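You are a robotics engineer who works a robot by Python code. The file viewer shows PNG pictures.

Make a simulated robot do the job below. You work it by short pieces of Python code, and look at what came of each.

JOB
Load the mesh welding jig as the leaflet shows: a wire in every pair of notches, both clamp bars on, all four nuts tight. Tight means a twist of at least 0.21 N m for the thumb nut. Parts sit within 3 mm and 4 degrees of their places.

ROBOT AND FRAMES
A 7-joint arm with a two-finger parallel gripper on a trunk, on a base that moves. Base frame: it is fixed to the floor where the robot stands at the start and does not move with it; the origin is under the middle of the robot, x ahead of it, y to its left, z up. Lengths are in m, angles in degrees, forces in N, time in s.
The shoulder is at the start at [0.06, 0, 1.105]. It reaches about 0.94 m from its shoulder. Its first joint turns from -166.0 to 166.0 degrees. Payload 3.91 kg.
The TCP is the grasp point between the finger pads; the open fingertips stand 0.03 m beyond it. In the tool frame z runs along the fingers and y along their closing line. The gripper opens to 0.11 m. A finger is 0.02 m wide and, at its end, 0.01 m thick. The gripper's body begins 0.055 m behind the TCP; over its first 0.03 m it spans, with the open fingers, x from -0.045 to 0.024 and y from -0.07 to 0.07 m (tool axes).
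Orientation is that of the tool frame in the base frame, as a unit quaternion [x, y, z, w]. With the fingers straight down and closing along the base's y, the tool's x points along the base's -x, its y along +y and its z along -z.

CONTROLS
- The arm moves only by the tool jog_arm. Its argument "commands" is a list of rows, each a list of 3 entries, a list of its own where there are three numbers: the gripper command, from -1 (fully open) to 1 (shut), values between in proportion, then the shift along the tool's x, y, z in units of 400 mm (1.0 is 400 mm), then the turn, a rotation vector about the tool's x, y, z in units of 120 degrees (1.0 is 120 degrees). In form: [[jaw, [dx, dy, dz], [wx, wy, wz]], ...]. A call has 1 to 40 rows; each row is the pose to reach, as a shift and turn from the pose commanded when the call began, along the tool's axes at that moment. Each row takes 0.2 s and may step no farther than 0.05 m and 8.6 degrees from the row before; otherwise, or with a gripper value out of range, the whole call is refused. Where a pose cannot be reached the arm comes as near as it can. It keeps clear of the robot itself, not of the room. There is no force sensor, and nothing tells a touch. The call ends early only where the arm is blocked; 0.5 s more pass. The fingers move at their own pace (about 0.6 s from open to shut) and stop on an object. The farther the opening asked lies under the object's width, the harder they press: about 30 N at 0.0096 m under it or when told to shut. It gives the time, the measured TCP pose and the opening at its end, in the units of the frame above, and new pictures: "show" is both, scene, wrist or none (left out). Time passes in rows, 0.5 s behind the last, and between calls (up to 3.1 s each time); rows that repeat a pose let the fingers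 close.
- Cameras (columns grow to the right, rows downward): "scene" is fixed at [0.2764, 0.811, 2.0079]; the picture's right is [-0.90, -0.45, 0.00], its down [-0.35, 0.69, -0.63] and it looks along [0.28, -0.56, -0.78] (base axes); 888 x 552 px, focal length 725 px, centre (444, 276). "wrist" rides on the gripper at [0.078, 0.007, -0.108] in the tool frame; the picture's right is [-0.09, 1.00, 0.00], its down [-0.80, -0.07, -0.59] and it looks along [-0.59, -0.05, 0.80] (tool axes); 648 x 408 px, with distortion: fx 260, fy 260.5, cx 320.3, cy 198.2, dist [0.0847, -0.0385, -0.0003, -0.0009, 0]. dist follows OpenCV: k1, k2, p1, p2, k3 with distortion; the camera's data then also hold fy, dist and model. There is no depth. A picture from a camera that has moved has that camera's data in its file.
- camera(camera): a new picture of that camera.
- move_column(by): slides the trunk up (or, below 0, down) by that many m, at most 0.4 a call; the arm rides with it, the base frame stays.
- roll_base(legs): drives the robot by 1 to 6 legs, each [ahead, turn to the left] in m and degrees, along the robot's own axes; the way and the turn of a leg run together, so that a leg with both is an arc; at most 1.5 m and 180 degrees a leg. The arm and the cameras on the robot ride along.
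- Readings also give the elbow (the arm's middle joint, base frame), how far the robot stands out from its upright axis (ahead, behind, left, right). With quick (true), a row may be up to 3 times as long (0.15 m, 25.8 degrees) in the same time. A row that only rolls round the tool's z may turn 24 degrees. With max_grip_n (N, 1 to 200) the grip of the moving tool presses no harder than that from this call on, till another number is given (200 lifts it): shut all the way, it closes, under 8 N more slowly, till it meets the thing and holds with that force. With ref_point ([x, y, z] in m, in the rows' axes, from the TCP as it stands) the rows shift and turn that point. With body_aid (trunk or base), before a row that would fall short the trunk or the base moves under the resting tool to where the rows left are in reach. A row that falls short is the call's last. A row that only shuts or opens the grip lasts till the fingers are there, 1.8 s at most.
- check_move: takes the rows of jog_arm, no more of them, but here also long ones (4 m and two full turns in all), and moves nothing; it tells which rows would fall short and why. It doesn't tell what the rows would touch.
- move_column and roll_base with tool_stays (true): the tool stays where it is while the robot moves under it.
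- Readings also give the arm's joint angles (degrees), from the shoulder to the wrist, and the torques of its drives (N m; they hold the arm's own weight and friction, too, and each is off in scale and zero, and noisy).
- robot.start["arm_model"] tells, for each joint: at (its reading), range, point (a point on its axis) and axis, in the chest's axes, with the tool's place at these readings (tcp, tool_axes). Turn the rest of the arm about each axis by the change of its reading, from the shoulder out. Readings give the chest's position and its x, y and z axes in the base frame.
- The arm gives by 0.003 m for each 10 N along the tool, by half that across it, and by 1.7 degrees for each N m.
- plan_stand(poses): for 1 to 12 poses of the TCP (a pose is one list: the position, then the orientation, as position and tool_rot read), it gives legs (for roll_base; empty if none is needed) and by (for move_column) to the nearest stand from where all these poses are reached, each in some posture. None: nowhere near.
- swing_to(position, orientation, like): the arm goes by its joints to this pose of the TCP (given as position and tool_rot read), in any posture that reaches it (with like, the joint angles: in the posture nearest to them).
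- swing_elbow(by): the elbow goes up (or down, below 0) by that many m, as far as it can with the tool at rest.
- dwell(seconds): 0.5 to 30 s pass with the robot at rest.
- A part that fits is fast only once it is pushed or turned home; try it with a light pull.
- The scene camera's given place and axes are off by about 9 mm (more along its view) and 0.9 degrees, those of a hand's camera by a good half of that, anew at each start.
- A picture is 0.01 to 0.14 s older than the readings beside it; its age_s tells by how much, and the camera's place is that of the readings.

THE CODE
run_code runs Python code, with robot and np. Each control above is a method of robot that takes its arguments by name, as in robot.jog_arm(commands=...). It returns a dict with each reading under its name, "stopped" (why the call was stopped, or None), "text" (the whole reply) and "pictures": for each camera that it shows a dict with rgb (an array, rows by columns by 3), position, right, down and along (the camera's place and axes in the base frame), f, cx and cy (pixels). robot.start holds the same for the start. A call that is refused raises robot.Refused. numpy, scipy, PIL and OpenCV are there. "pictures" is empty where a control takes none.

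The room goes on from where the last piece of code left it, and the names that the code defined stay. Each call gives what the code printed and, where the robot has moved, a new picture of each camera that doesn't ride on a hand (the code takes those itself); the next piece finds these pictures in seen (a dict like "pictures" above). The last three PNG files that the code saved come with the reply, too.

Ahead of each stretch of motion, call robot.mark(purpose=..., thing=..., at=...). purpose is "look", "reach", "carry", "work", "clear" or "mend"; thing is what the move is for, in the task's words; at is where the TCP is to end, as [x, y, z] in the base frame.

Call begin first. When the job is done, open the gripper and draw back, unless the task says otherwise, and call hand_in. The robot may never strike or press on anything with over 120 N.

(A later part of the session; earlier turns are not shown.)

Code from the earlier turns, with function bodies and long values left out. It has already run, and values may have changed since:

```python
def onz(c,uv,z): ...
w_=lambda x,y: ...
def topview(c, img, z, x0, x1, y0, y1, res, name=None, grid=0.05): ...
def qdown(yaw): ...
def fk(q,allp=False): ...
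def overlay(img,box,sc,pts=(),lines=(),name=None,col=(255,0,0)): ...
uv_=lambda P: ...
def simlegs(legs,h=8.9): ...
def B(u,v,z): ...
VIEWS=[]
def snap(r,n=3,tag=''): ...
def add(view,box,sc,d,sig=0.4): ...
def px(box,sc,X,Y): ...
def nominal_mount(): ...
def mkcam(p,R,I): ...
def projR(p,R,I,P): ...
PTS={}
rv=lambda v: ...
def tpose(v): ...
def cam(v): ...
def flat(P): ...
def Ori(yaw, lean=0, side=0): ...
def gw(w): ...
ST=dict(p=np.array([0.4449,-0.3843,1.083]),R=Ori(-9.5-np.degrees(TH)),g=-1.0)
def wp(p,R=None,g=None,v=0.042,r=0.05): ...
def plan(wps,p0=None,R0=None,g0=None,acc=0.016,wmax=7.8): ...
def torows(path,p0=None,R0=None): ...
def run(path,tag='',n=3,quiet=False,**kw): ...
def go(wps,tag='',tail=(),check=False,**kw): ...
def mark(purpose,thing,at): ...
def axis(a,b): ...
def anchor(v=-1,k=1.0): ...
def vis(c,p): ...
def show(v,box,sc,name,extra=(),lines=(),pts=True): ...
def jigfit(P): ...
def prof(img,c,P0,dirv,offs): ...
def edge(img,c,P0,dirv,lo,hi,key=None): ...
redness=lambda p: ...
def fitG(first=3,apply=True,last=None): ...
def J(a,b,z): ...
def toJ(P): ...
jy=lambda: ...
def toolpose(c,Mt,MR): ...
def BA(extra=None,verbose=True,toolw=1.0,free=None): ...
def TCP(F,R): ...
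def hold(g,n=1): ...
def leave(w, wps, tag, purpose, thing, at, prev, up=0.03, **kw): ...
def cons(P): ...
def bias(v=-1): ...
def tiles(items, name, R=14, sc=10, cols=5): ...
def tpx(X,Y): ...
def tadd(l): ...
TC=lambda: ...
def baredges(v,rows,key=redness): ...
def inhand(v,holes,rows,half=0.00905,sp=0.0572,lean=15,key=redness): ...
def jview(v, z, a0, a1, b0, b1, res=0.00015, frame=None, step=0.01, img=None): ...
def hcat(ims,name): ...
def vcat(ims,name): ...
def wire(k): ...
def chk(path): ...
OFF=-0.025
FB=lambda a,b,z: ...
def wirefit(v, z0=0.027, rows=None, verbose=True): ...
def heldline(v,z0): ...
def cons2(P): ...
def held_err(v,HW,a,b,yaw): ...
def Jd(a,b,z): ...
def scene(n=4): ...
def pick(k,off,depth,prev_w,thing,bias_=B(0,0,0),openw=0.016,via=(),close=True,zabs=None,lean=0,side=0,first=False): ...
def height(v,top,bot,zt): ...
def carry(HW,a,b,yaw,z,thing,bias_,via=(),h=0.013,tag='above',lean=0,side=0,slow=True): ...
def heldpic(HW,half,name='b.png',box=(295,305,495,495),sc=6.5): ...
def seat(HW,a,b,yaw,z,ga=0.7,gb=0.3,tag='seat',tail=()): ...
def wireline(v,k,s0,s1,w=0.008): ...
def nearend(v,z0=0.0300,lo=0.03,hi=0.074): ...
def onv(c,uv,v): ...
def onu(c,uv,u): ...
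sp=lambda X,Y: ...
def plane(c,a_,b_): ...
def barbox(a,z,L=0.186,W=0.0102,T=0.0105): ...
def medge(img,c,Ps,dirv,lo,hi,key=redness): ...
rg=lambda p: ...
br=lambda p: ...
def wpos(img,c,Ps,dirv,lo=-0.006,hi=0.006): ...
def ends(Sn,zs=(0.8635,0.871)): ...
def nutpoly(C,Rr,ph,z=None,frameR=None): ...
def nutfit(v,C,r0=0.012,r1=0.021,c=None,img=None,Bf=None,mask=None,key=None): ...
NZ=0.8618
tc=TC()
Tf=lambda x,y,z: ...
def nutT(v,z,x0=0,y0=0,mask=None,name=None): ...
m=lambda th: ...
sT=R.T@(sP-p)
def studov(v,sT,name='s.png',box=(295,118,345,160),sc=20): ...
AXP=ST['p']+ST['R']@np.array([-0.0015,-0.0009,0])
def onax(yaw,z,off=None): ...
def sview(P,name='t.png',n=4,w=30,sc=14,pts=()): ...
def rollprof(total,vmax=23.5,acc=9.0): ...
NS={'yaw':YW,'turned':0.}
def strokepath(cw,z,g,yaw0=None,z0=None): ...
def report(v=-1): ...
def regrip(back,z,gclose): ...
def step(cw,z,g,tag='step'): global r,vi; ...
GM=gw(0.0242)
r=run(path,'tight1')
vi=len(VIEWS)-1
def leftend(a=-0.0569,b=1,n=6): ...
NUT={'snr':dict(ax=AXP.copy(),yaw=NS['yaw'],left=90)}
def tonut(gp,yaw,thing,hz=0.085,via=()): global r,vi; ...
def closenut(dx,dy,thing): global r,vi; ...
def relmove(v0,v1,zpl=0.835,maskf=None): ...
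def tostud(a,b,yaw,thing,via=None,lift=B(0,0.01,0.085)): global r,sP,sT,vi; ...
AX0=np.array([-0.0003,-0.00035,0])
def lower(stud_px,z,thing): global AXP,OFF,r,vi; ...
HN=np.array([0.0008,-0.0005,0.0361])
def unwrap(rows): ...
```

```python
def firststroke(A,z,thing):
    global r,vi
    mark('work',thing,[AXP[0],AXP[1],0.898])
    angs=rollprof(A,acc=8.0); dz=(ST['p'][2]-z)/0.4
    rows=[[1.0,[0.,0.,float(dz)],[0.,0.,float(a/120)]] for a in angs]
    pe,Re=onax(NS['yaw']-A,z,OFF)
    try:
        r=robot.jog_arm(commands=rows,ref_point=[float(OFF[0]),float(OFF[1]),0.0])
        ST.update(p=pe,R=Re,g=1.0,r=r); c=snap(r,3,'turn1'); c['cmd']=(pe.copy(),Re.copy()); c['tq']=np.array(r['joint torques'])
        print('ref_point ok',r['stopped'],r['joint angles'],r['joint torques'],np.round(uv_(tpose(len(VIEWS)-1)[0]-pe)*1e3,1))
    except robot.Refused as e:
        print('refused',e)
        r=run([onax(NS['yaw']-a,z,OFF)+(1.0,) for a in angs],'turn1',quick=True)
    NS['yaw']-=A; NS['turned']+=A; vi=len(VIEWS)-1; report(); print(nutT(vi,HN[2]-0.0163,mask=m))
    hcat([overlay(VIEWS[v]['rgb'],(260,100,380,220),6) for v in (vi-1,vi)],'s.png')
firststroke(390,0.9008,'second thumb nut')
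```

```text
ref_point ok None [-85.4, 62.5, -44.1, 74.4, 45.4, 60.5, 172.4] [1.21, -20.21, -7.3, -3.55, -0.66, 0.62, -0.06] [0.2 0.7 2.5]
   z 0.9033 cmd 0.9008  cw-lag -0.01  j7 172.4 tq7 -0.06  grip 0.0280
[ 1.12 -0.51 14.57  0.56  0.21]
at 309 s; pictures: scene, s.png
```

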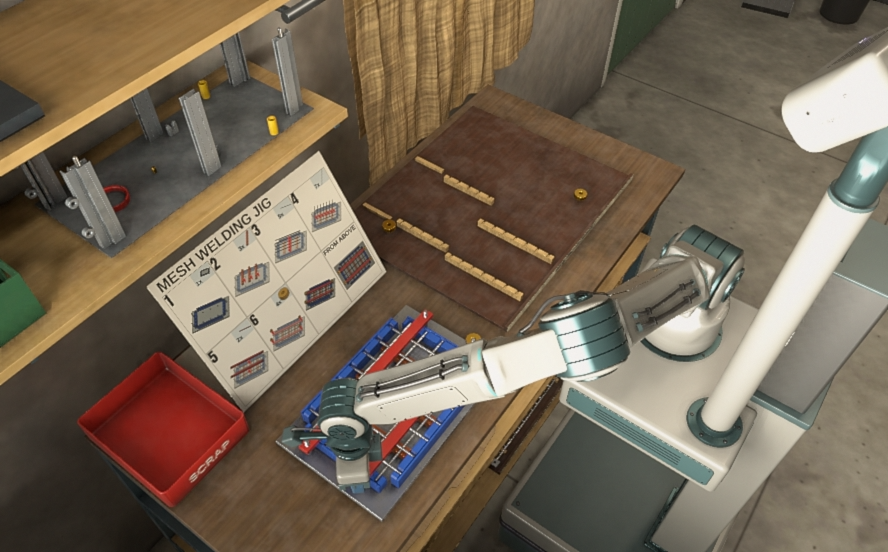

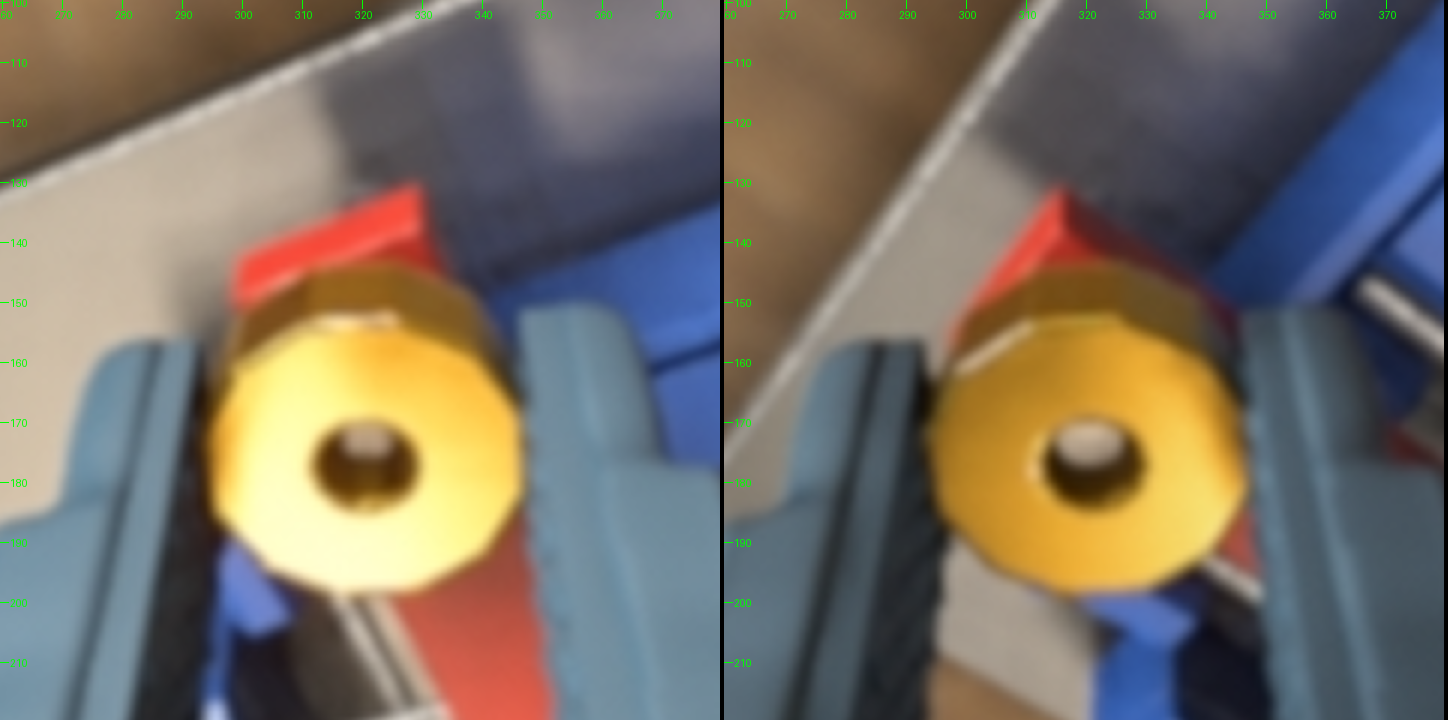

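```python
def cycle(back,fwd,zo,zs,g,tag):
    global r,vi
    path=regrip(back,zo,g); path+=strokepath(fwd,zs,g)
    assert len(path)<=40,len(path)
    r=run(path,tag); NS['yaw']-=fwd; NS['turned']+=fwd; vi=len(VIEWS)-1; report(); x=nutT(vi,0.018,mask=m); print('   ',NS,x); return r['joint torques'][6],x
tq,x=cycle(390,360,0.9013,0.9001,GM,'turn2')
hcat([overlay(VIEWS[v]['rgb'],(260,100,380,220),6) for v in (82,vi)],'s.png')
```

```text
v100 turn2 rows 40 t 318.4 at [0.5482 0.5022 0.9015] err mm [0.2 0.  1.4] fk [-0.8 -0.5  1.7] deg [ 0.06 -0.14 -0.1 ] grip 0.0287 
    q [-82.7, 60.9, -38.6, 73.9, 39.7, 58.4, 145.6] tq [0.13, -21.73, -6.81, -6.12, 0.04, 0.07, -0.09] chest z 1.1054
   z 0.9015 cmd 0.9001  cw-lag -0.10  j7 145.6 tq7 -0.09  grip 0.0287
    {'yaw': -108.0, 'turned': 750} [ 0.23 -0.36 13.99 -0.09  0.09]
at 318 s; pictures: scene, s.png
```

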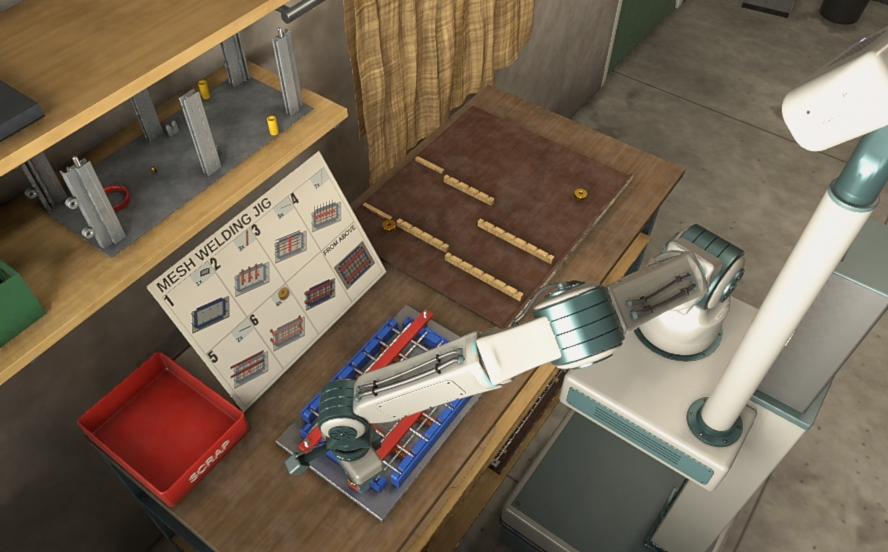

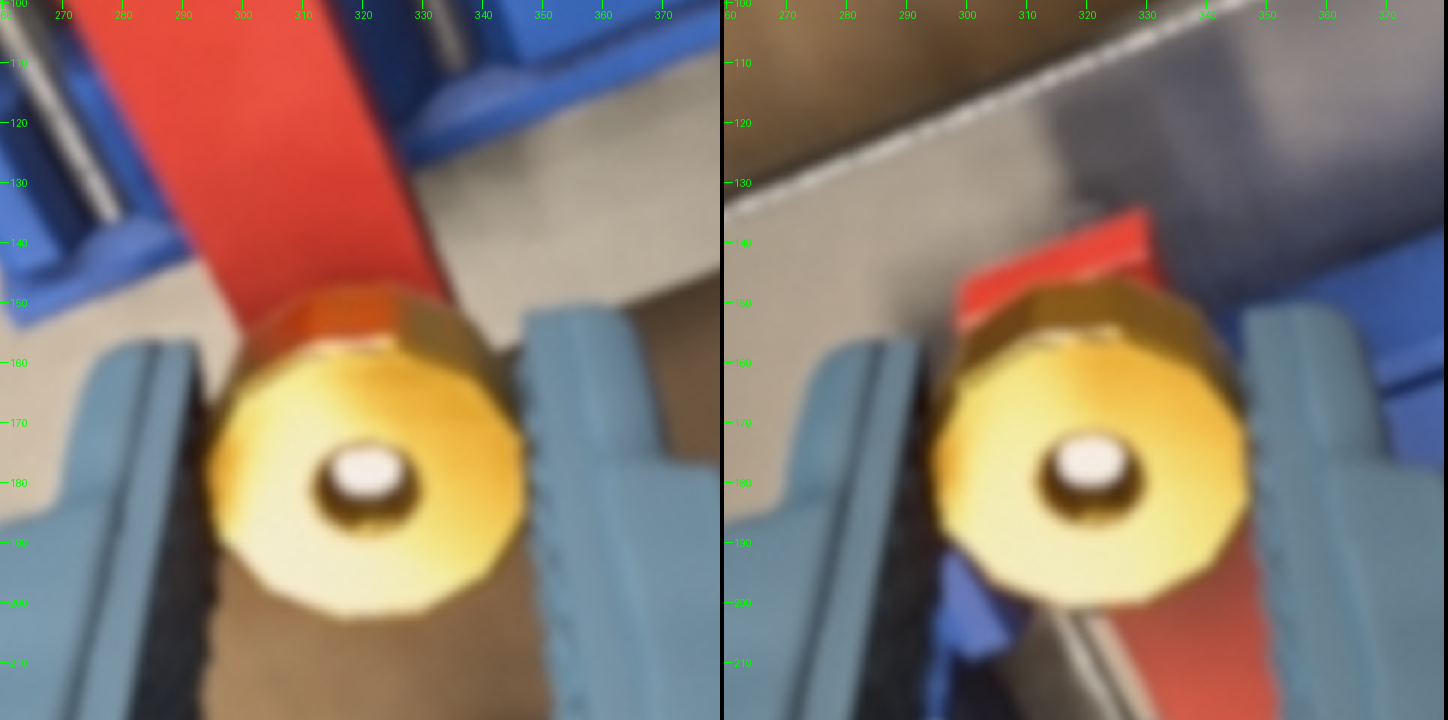

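```python
tq,x=cycle(360,360,0.8999,0.8987,GM,'turn3')
if tq<0.03 and abs(x[3])<4:
    tq,x=cycle(360,360,0.8986,0.8975,GM,'turn4')
hcat([overlay(VIEWS[v]['rgb'],(260,100,380,220),6) for v in (88,vi)],'s.png')
```

```text
v101 turn3 rows 39 t 327.9 at [0.5485 0.5028 0.8991] err mm [0.5 0.6 0.4] fk [-1.8 -0.4  0.8] deg [ 0.05 -0.08 -0.01] grip 0.0288 
    q [-82.4, 60.8, -37.8, 74.0, 39.1, 58.0, 145.8] tq [-0.03, -25.66, -7.43, -7.3, -0.07, -0.13, -0.17] chest z 1.1055
   z 0.8991 cmd 0.8987  cw-lag -0.01  j7 145.8 tq7 -0.17  grip 0.0288
    {'yaw': -108.0, 'turned': 1110} [-0.28 -0.44 14.09 -0.1   0.09]
v102 turn4 rows 39 t 337.4 at [0.5479 0.5028 0.8995] err mm [-0.1  0.5  2. ] fk [ 0.1 -0.4  2.1] deg [-0.07  0.13  0.33] grip 0.0288 
    q [-82.2, 60.7, -37.6, 73.7, 38.8, 58.4, 145.7] tq [1.31, -21.04, -5.97, -5.52, -0.01, -0.03, 0.0] chest z 1.1036
   z 0.8995 cmd 0.8975  cw-lag 0.33  j7 145.7 tq7 0.00  grip 0.0288
    {'yaw': -108.0, 'turned': 1470} [ 0.78 -0.38 13.88 -9.57  0.1 ]
at 337 s; pictures: scene, s.png
```

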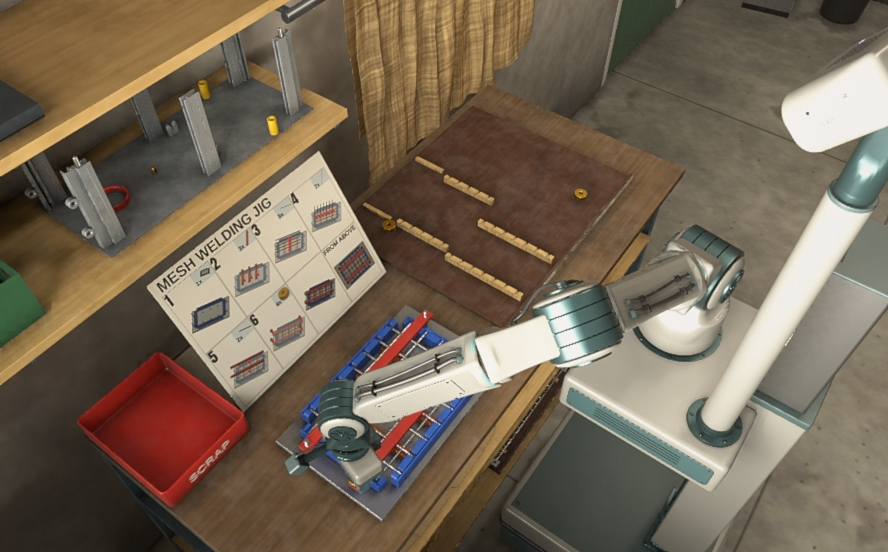

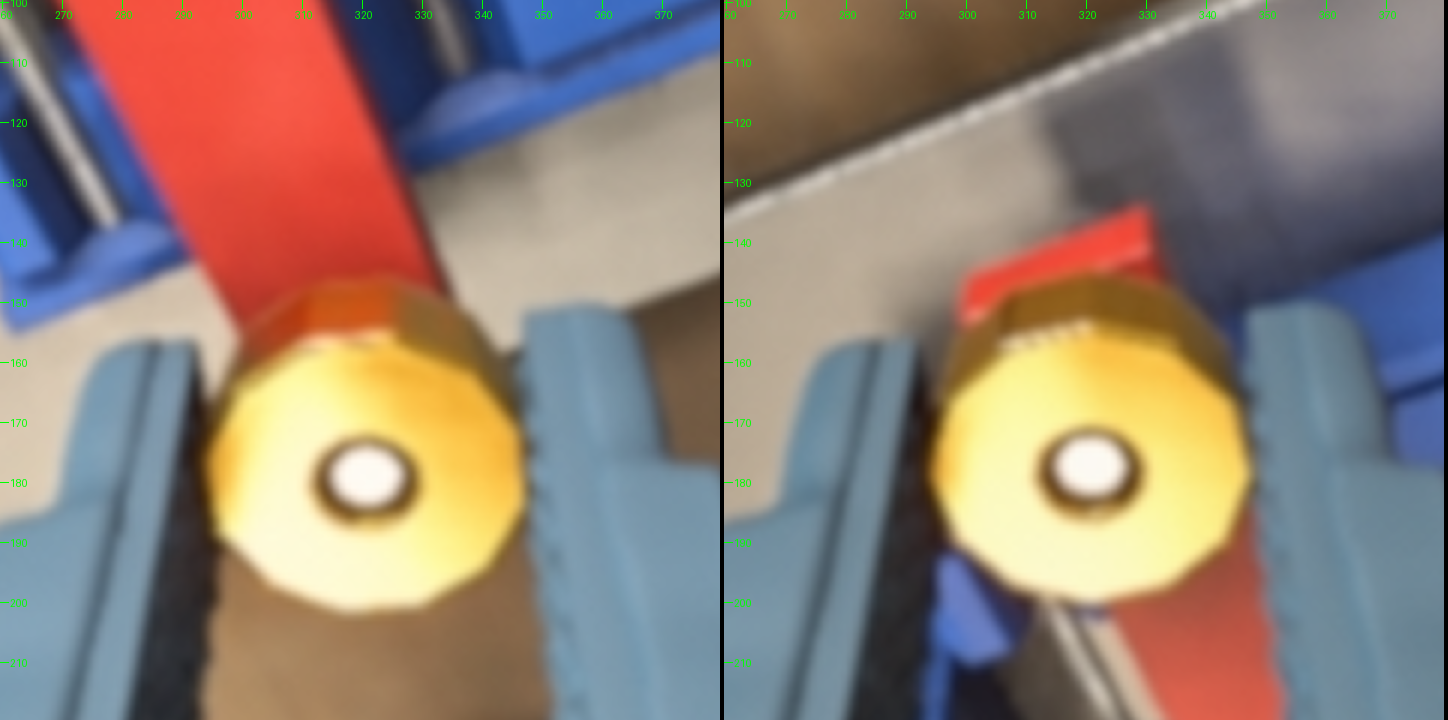

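```python
path=regrip(279.6,0.8977,1.0)+strokepath(10,0.8977,1.0)
r=run(path,'tightL'); NS['yaw']-=10; NS['turned']+=10; report()
vi=len(VIEWS)-1; x=nutT(vi,0.0183,mask=m); print(x)
hcat([overlay(VIEWS[v]['rgb'],(260,100,380,220),6) for v in (vi-1,vi)],'s.png'); print(NS)
```

```text
v103 tightL rows 19 t 342.9 at [0.5489 0.5028 0.8984] err mm [0.9 0.6 0.7] fk [-0.4  0.9  1.6] deg [ 0.14 -0.05  0.51] grip 0.0285 
    q [-49.6, 56.6, 20.9, 73.8, -21.8, 53.3, -87.9] tq [2.18, -25.0, 1.12, -7.06, -0.08, 0.97, 0.07] chest z 1.1052
   z 0.8984 cmd 0.8977  cw-lag 0.51  j7 -87.9 tq7 0.07  grip 0.0285
[ 0.99 -2.22 15.26 -5.34  0.46]
{'yaw': 161.60000000000002, 'turned': 1480}
at 343 s; pictures: scene, s.png
```

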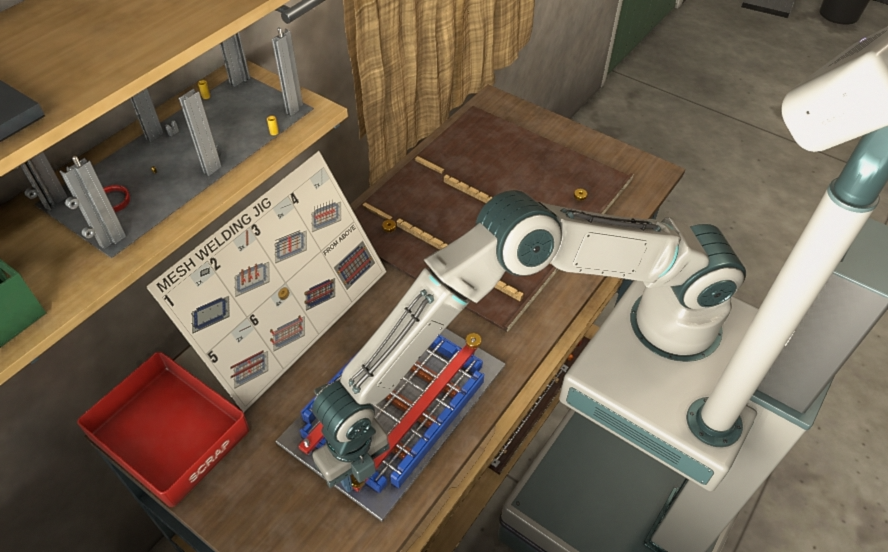

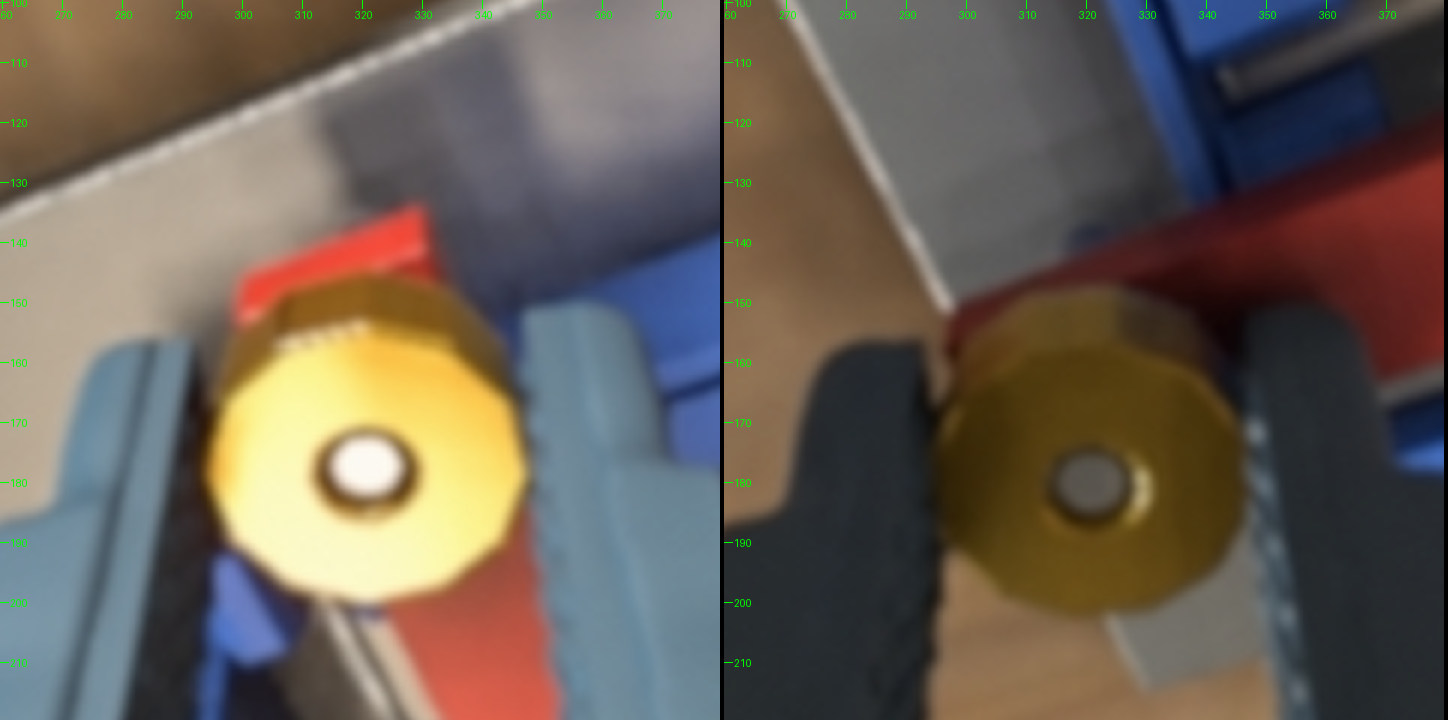

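```python
tq,x=step(10,0.8977,1.0)
def enh(v,box=(280,135,360,215),sc=9):
    img=VIEWS[v]['rgb'].astype(float); img=(255*np.clip(img/150,0,1)**0.8).astype(np.uint8); return overlay(img,box,sc)
hcat([enh(vi-1),enh(vi)],'s.png'); print(r['joint torques'])
```

```text
v104 turned 1490 [ 0.4  -1.46 14.74 -7.03  0.22]   z 0.8983 cmd 0.8977  cw-lag 0.92  j7 -79.5 tq7 0.29  grip 0.0288
[1.42, -23.74, 0.13, -6.13, -0.06, 0.63, 0.29]
at 344 s; pictures: scene, s.png
```

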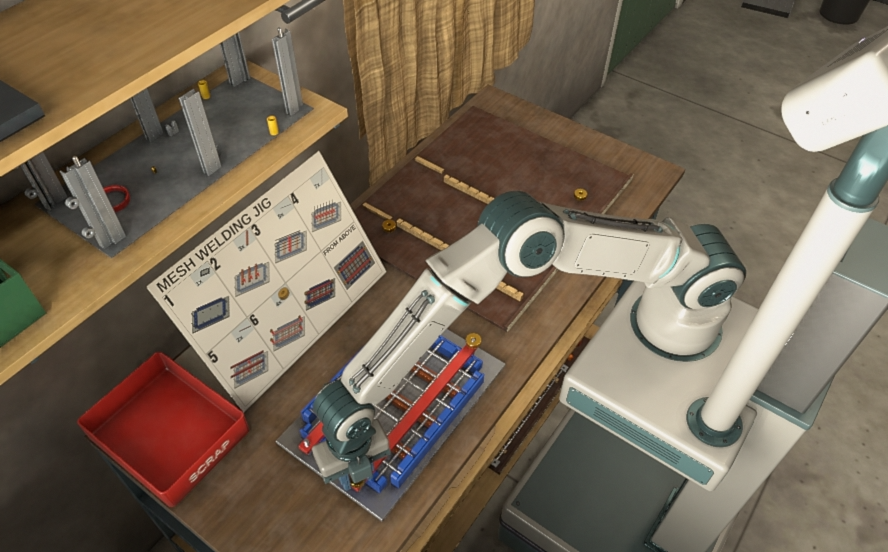

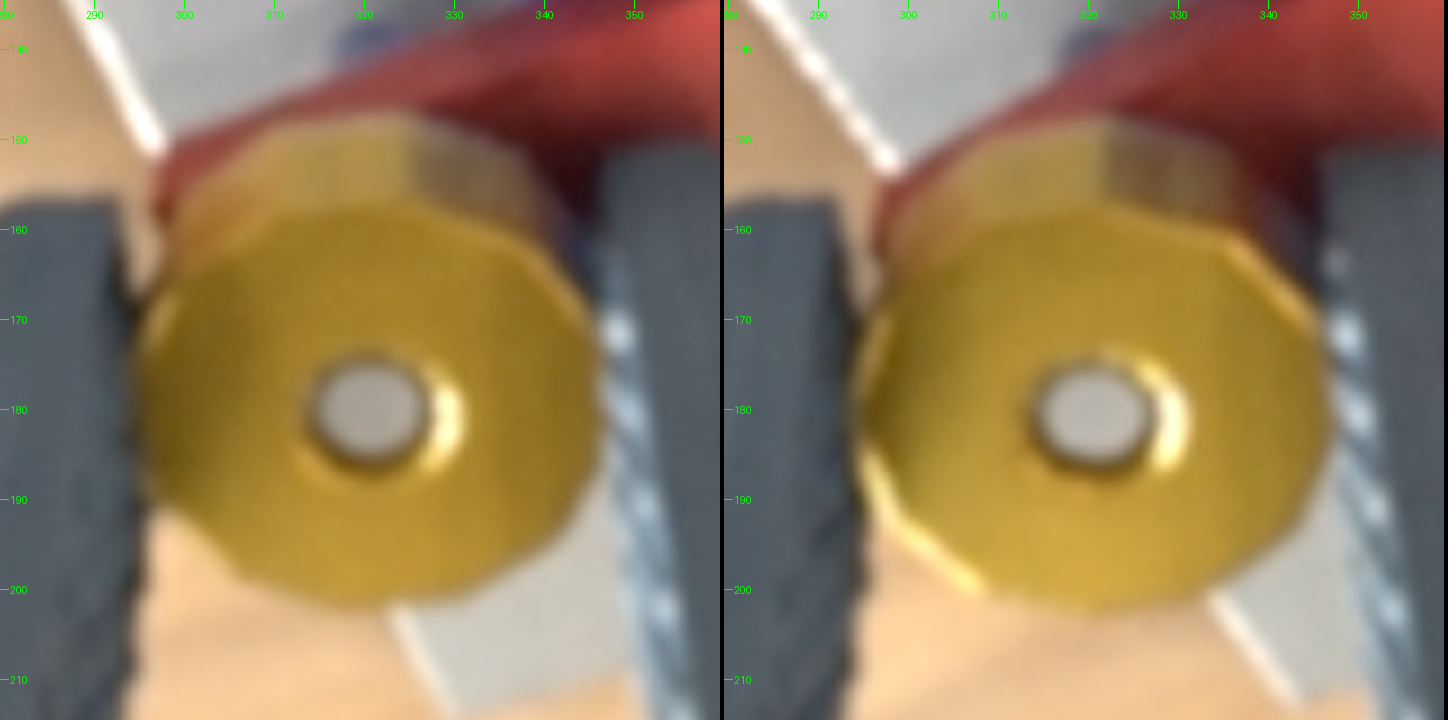

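```python
NUT['snl']=dict(ax=AXP.copy(),yaw=NS['yaw']+7,tq=0.39)
def hop(key,yaw,thing,z=0.8977):
    global AXP,r,vi
    p0=ST['p'].copy(); AXP=NUT[key]['ax'].copy(); t=AXP.copy(); t[2]=z; Rg=Ori(yaw); d=(t-p0); d[2]=0; d/=np.linalg.norm(d)
    pre=[(p0,ST['R'],gw(0.044))]
    wps=[wp(p0+[0,0,0.016],g=gw(0.044),v=0.016,r=0.005),wp(p0+d*0.015+[0,0,0.048],r=0.04),wp(t-d*0.012+[0,0,0.048],Rg,r=0.04),wp(t+[0,0,0.017],Rg,r=0.005),wp(t,Rg,v=0.012)]
    path=pre+plan(wps,g0=gw(0.044))
    if not chk(path): return
    mark('reach',thing,t); r=run(path,'atNut2'); vi=len(VIEWS)-1; NS.update(yaw=yaw,turned=0)
    print(nutT(vi,0.0183,name='s.png'))
hop('snr',168.,'first thumb nut')
```

```text
v105 atNut2 rows 16 t 348.1 at [0.5454 0.1596 0.8993] err mm [-0.4 -0.8  1.6] fk [ 0.7 -2.4  2.5] deg [-0.3   0.1  -0.23] grip 0.0437 
    q [-18.0, 29.7, 19.4, 131.8, -26.3, 22.3, -108.7] tq [0.05, -12.64, -0.05, -3.78, -0.2, 0.07, -0.11] chest z 1.1047
[ 0.7  -2.66 14.06 -0.78  0.31]
at 348 s; pictures: scene, s.png
```

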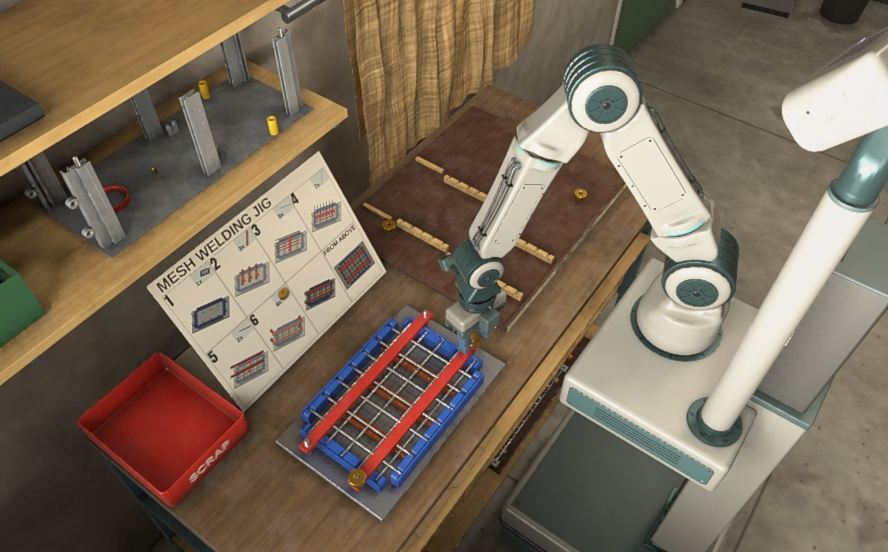

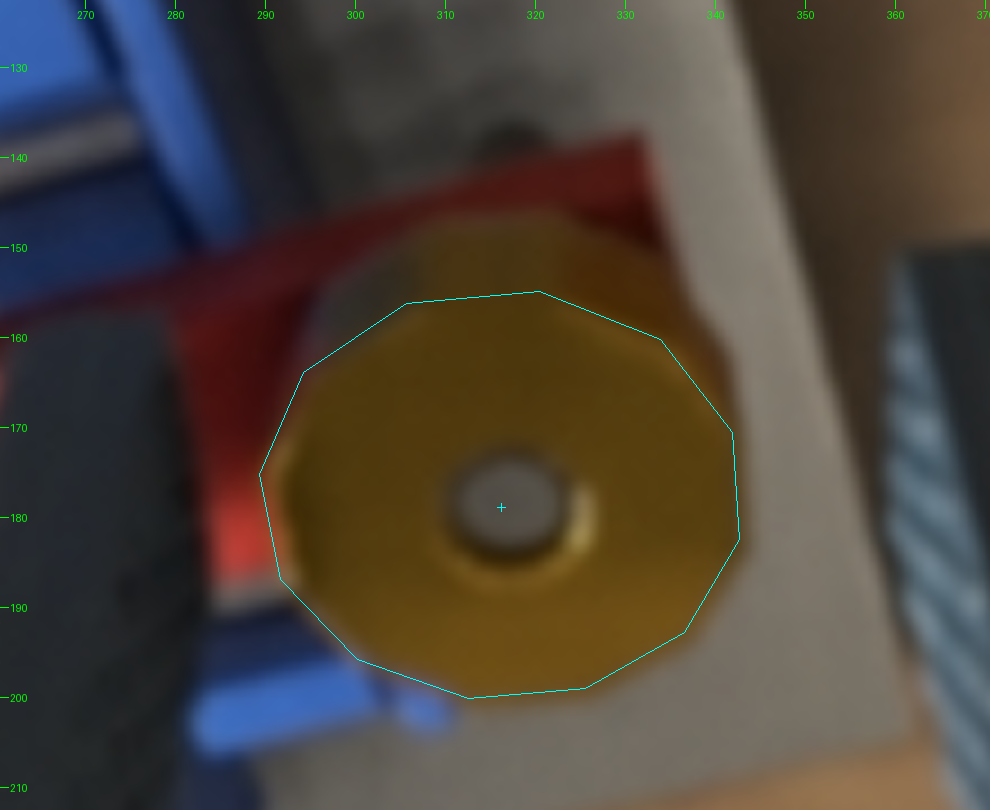

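```python
def tighten(dx,dy,first,thing,z=0.8974):
    global AXP,r,vi
    AXP=AXP+ST['R']@np.array([dx,dy,0]); p=AXP.copy(); p[2]=z
    mark('work',thing,p)
    path=[(p,ST['R'],gw(0.036)),(p,ST['R'],1.0)]+strokepath(first,z,1.0)
    r=run(path,'tight'); NS['yaw']-=first; NS['turned']+=first; vi=len(VIEWS)-1; report(); print(nutT(vi,0.0183,mask=m))
    return r['joint torques'][6]
tq=tighten(0.0002,-0.0016,20,'first thumb nut')
for k in range(5):
    if tq>0.2: break
    tq,x=step(10 if tq>0.0 else 20,0.8974,1.0)
hcat([enh(vi-1),enh(vi)],'s.png'); print(NS)
```

```text
v106 tight rows 5 t 349.6 at [0.546  0.1614 0.8991] err mm [-0.3 -0.5  1.7] fk [-2.2 -1.8  1.3] deg [0.04 0.01 0.73] grip 0.0292 
    q [-23.4, 29.3, 13.4, 131.8, -18.9, 20.5, -96.5] tq [0.87, -13.4, -1.08, -3.67, 0.17, -0.07, 0.15] chest z 1.1053
   z 0.8991 cmd 0.8974  cw-lag 0.73  j7 -96.5 tq7 0.15  grip 0.0292
[ 0.55 -0.39 14.6  -9.68  0.15]
v107 turned 30 [ 0.03 -0.26 14.64  8.66  0.14]   z 0.8986 cmd 0.8974  cw-lag 0.46  j7 -89.0 tq7 0.04  grip 0.0287
v108 turned 40 [ 0.17 -0.44 14.69 -1.08  0.15]   z 0.8987 cmd 0.8974  cw-lag 0.55  j7 -81.8 tq7 0.26  grip 0.0284
{'yaw': 128.0, 'turned': 40}
at 351 s; pictures: scene, s.png
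```

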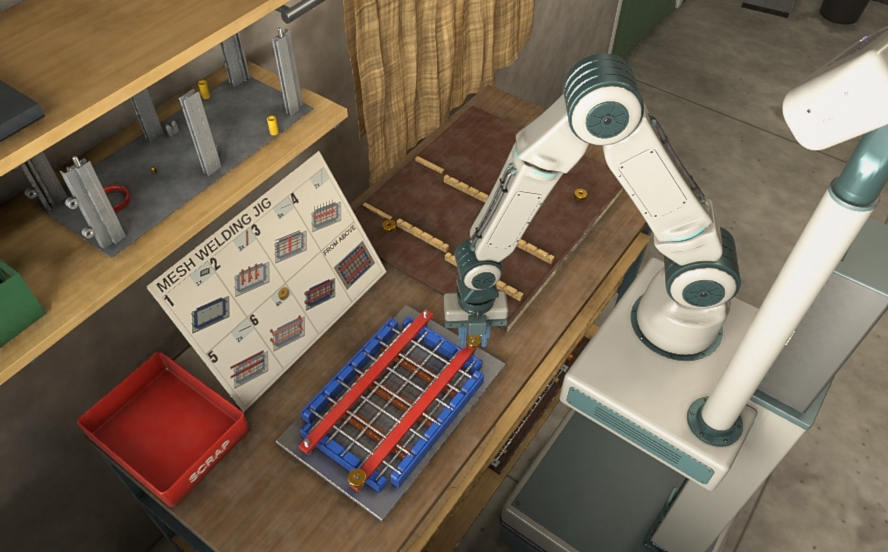

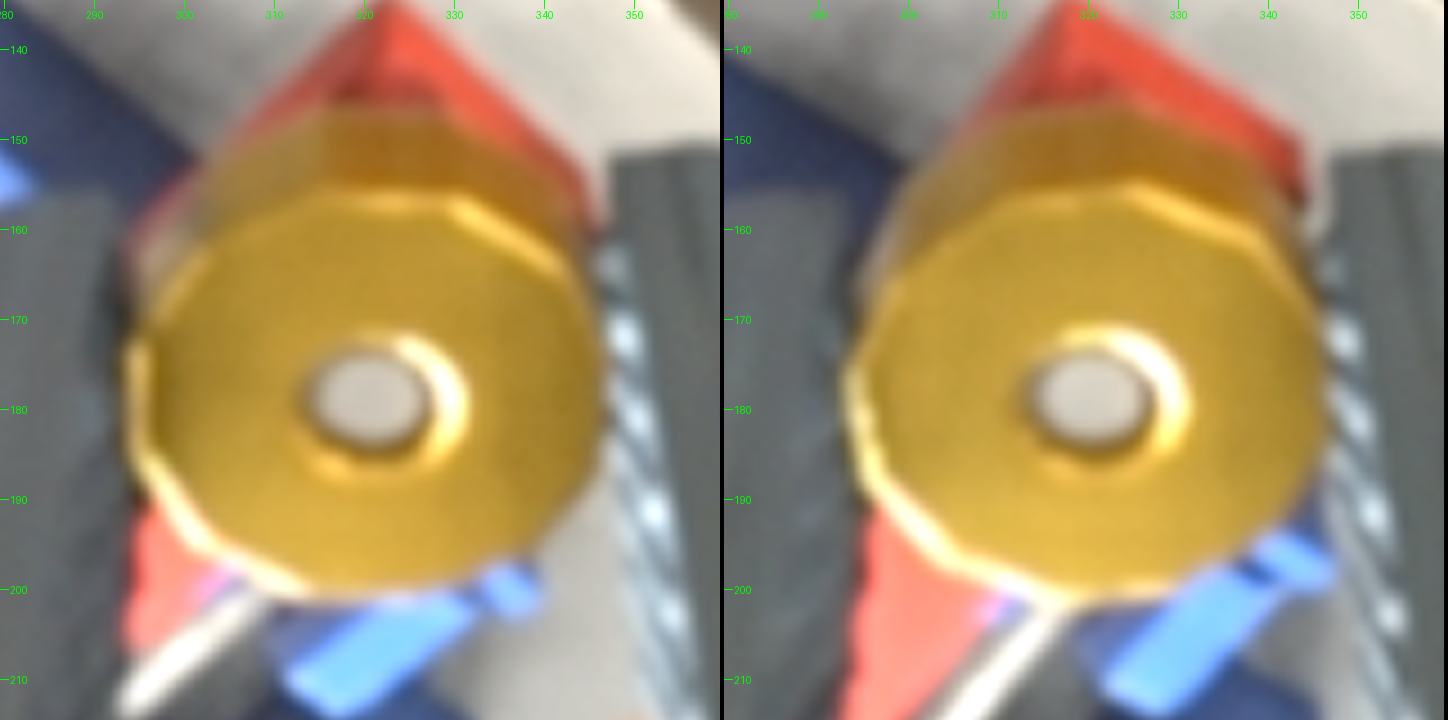

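```python
NUT['snr'].update(ax=AXP.copy(),yaw=NS['yaw']+1,tq=0.36)
for v in (95,96): print(nutfit(v,PTS['nA']),nutfit(v,PTS['nB']))
gA=PTS['nA']+B(-0.0003,0.0012,0); gA[2]=NZ-0.0003
tonut(gA,135.2,'third thumb nut')
```

```text
(array([-0.534 ,  0.7482, 14.6952, 14.3915]), np.float64(0.12779971340017227)) (array([-0.2896,  0.4481, 14.4067, 14.4847]), np.float64(0.10745790452410109))
(array([-0.9635,  0.1849, 14.7641, 13.9781]), np.float64(0.11087381213164527)) (array([ 0.744 ,  0.4203, 14.4876, 13.7715]), np.float64(0.22478673784299552))
v109 atNut rows 21 t 355.9 at [ 0.5872 -0.35    0.8625] err mm [ 0.3 -1.8  1. ] fk [ 0.  -1.2  0.8] deg [ 0.   -0.16 -0.23] grip 0.0457 
    q [53.3, 41.7, 15.7, 114.5, -23.5, 26.7, -155.8] tq [-0.09, -17.61, -0.13, -3.72, -0.29, -0.03, -0.06] chest z 1.1045
z 0.019346042336041147 [-1.15 -0.51 14.72  0.91  0.13]
at 356 s; pictures: scene, s.png
```

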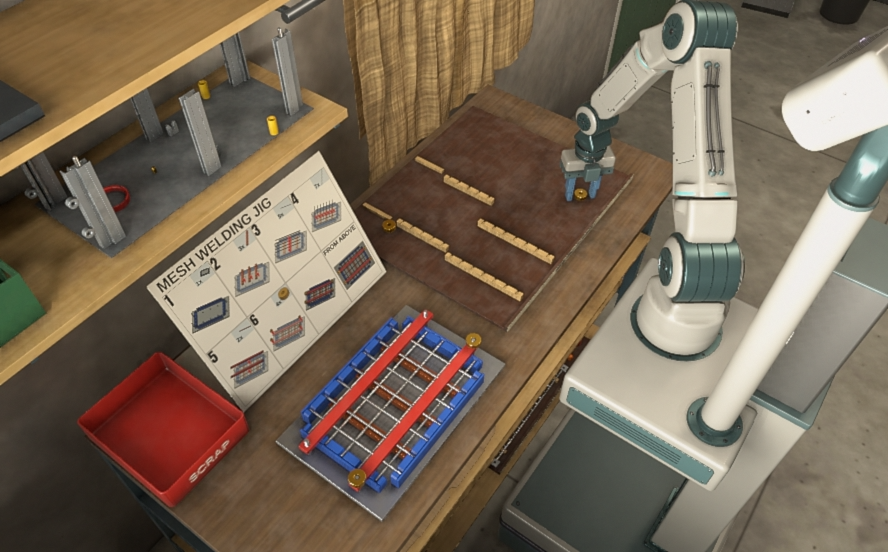

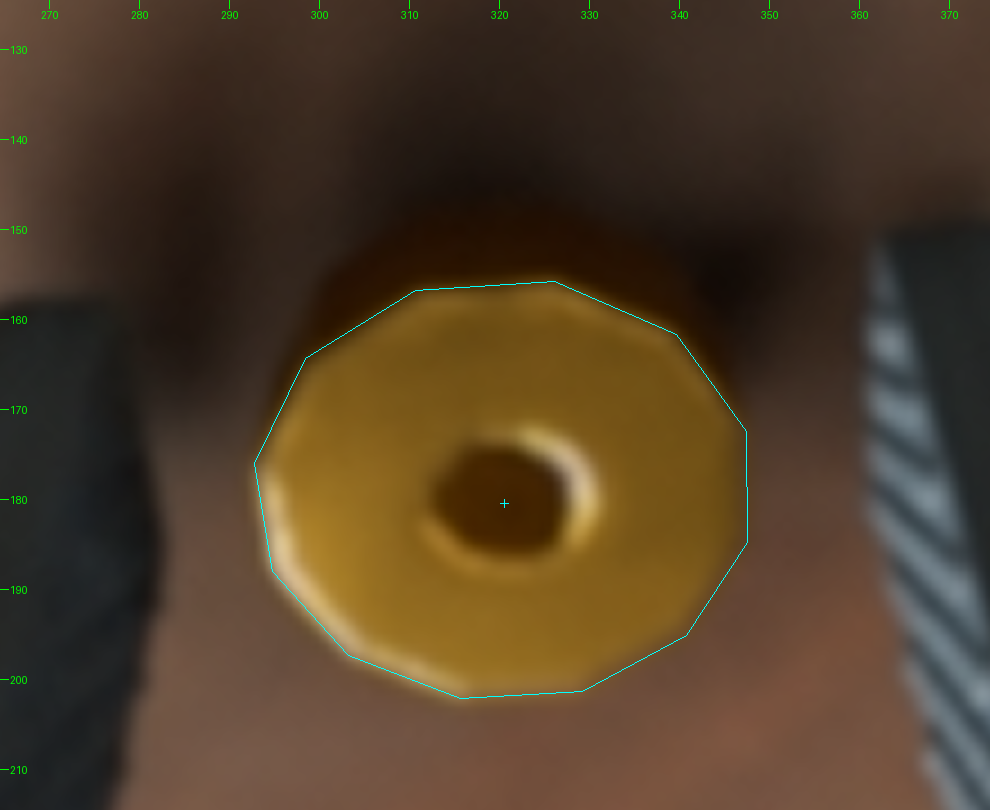

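```python
mark('reach','third thumb nut',ST['p'])
r=run(hold(1.0),'closeNut'); vi=len(VIEWS)-1
z=tpose(vi)[0][2]-0.8427-0.0005; print(z,nutT(vi,z,mask=m,name='s.png'))
```

```text
v110 closeNut rows 1 t 356.7 at [ 0.587  -0.3497  0.8623] err mm [ 0.  -1.6  0.8] fk [-0.6 -0.6  0.6] deg [ 0.02 -0.14 -0.22] grip 0.0282 
    q [53.3, 41.7, 15.7, 114.6, -23.5, 26.7, -155.8] tq [0.56, -17.13, -0.08, -4.24, -0.24, 0.09, -0.09] chest z 1.1045
0.01913236283967451 [-0.77 -0.5  14.76  0.8   0.09]
at 357 s; pictures: scene, s.png
```

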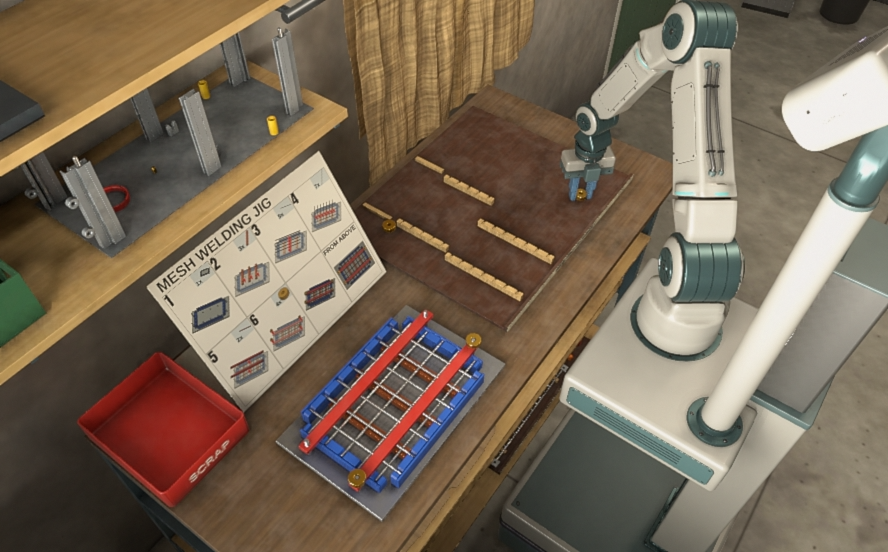

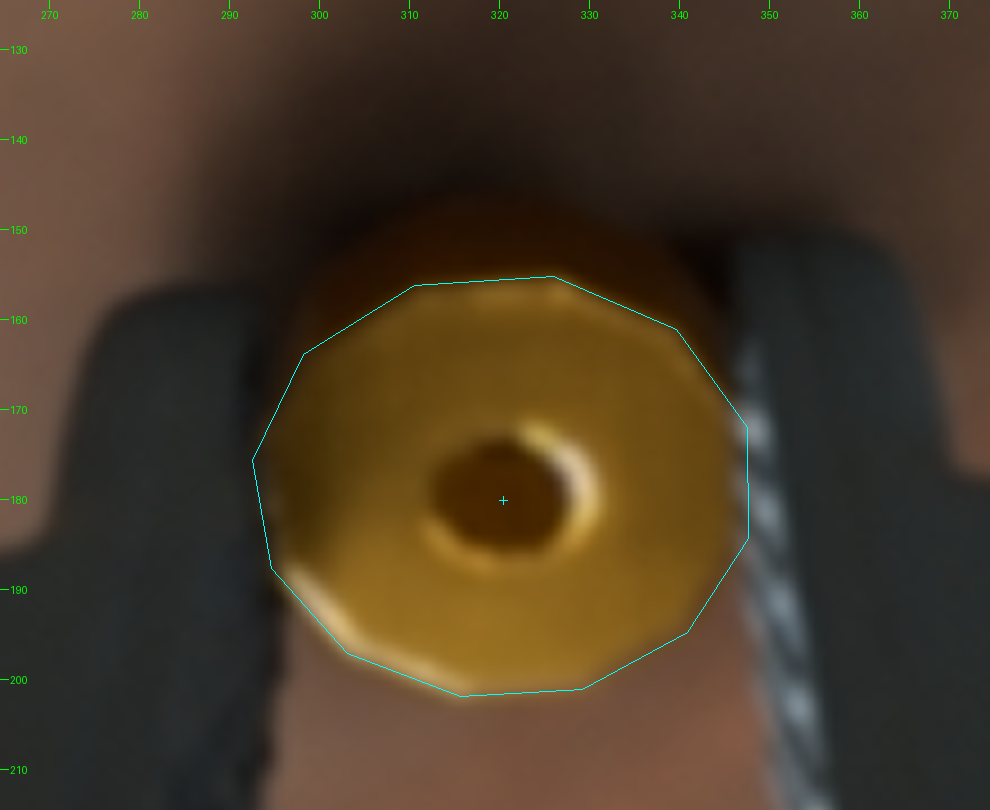

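```python
HN=np.array([-0.0006,-0.0004,0.0352])
tostud(0.0569,-0.171,230.,'third thumb nut')
```

```text
v111 overStud rows 22 t 361.5 at [0.6614 0.1603 0.9461] err mm [ 0.  -0.2 -0.6] fk [-0.7 -0.3 -0.7] deg [ 0.07  0.09 -0.21] grip 0.0282 
    q [13.9, 45.0, 54.6, 112.2, -49.0, 49.7, -162.8] tq [0.1, -15.51, 4.71, -4.75, -0.2, 0.04, -0.05] chest z 1.1051
["joints allow a turn about the tool's z of: [360.0, -20.0]"]
stud by readings [-0.0004 -0.0004  0.0676]
[-0.58 -0.33 14.08  0.76  0.12]
at 362 s; pictures: scene, s.png
```

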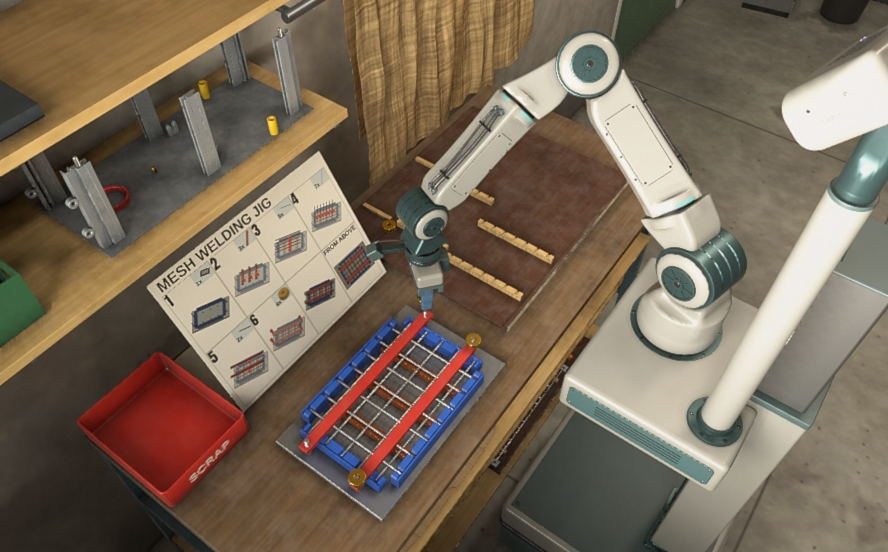

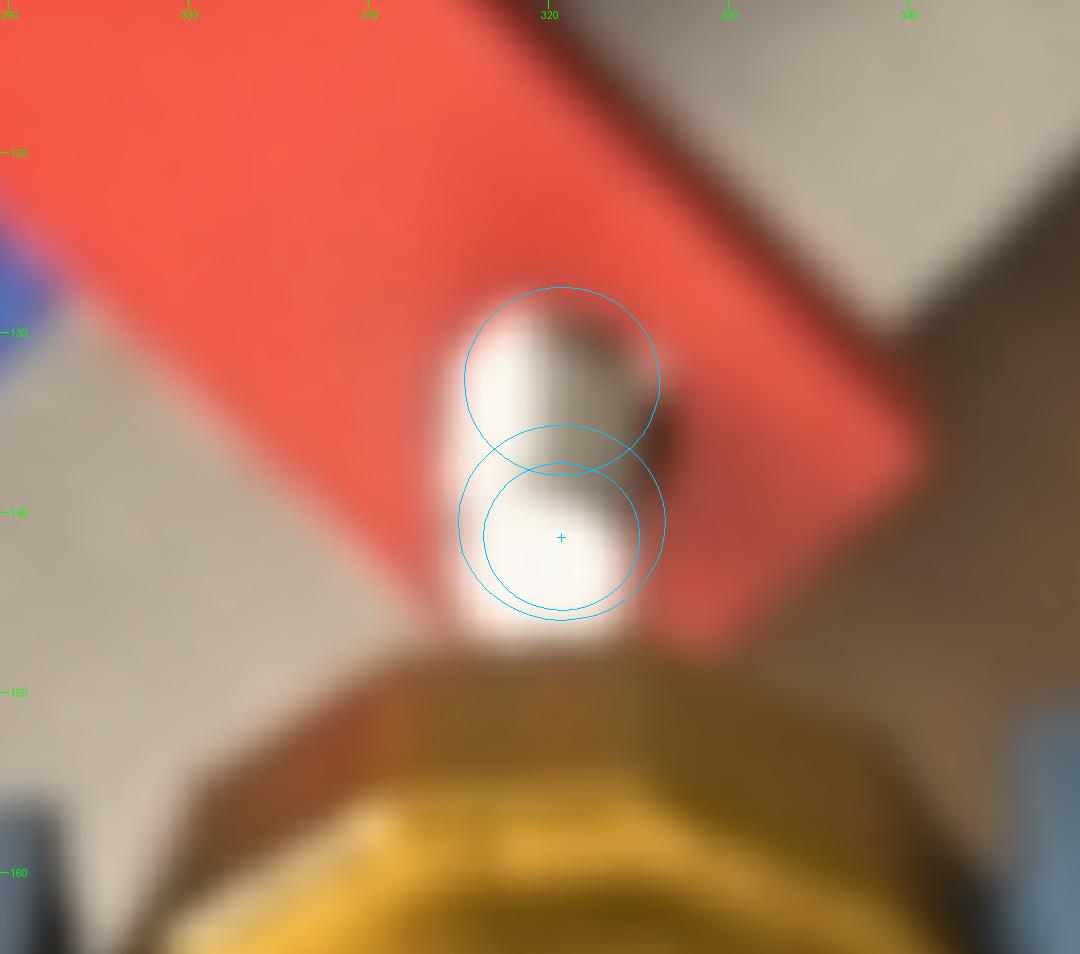

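```python
lower([319.8,143.0],0.9013,'third thumb nut')
```

```text
stud [-0.0016 -0.0012  0.0676] axis [ 0.0562 -0.1712  0.9467] off [-0.0003 -0.0001  0.0352]
v112 onStud rows 7 t 363.2 at [0.6597 0.1607 0.9035] err mm [-0.5  0.5  2.2] fk [-1.4 -0.1  2.6] deg [ 0.13  0.02 -0.19] grip 0.0282 
    q [11.0, 48.6, 50.1, 113.0, -53.7, 45.3, -159.4] tq [0.09, -14.07, 3.02, -3.68, -0.35, 0.18, -0.06] chest z 1.1052
   z 0.9035 cmd 0.9013  cw-lag -0.19  j7 -159.4 tq7 -0.06  grip 0.0282
[-0.49 -0.35 14.06  0.75  0.08]
at 363 s; pictures: scene, s.png
```

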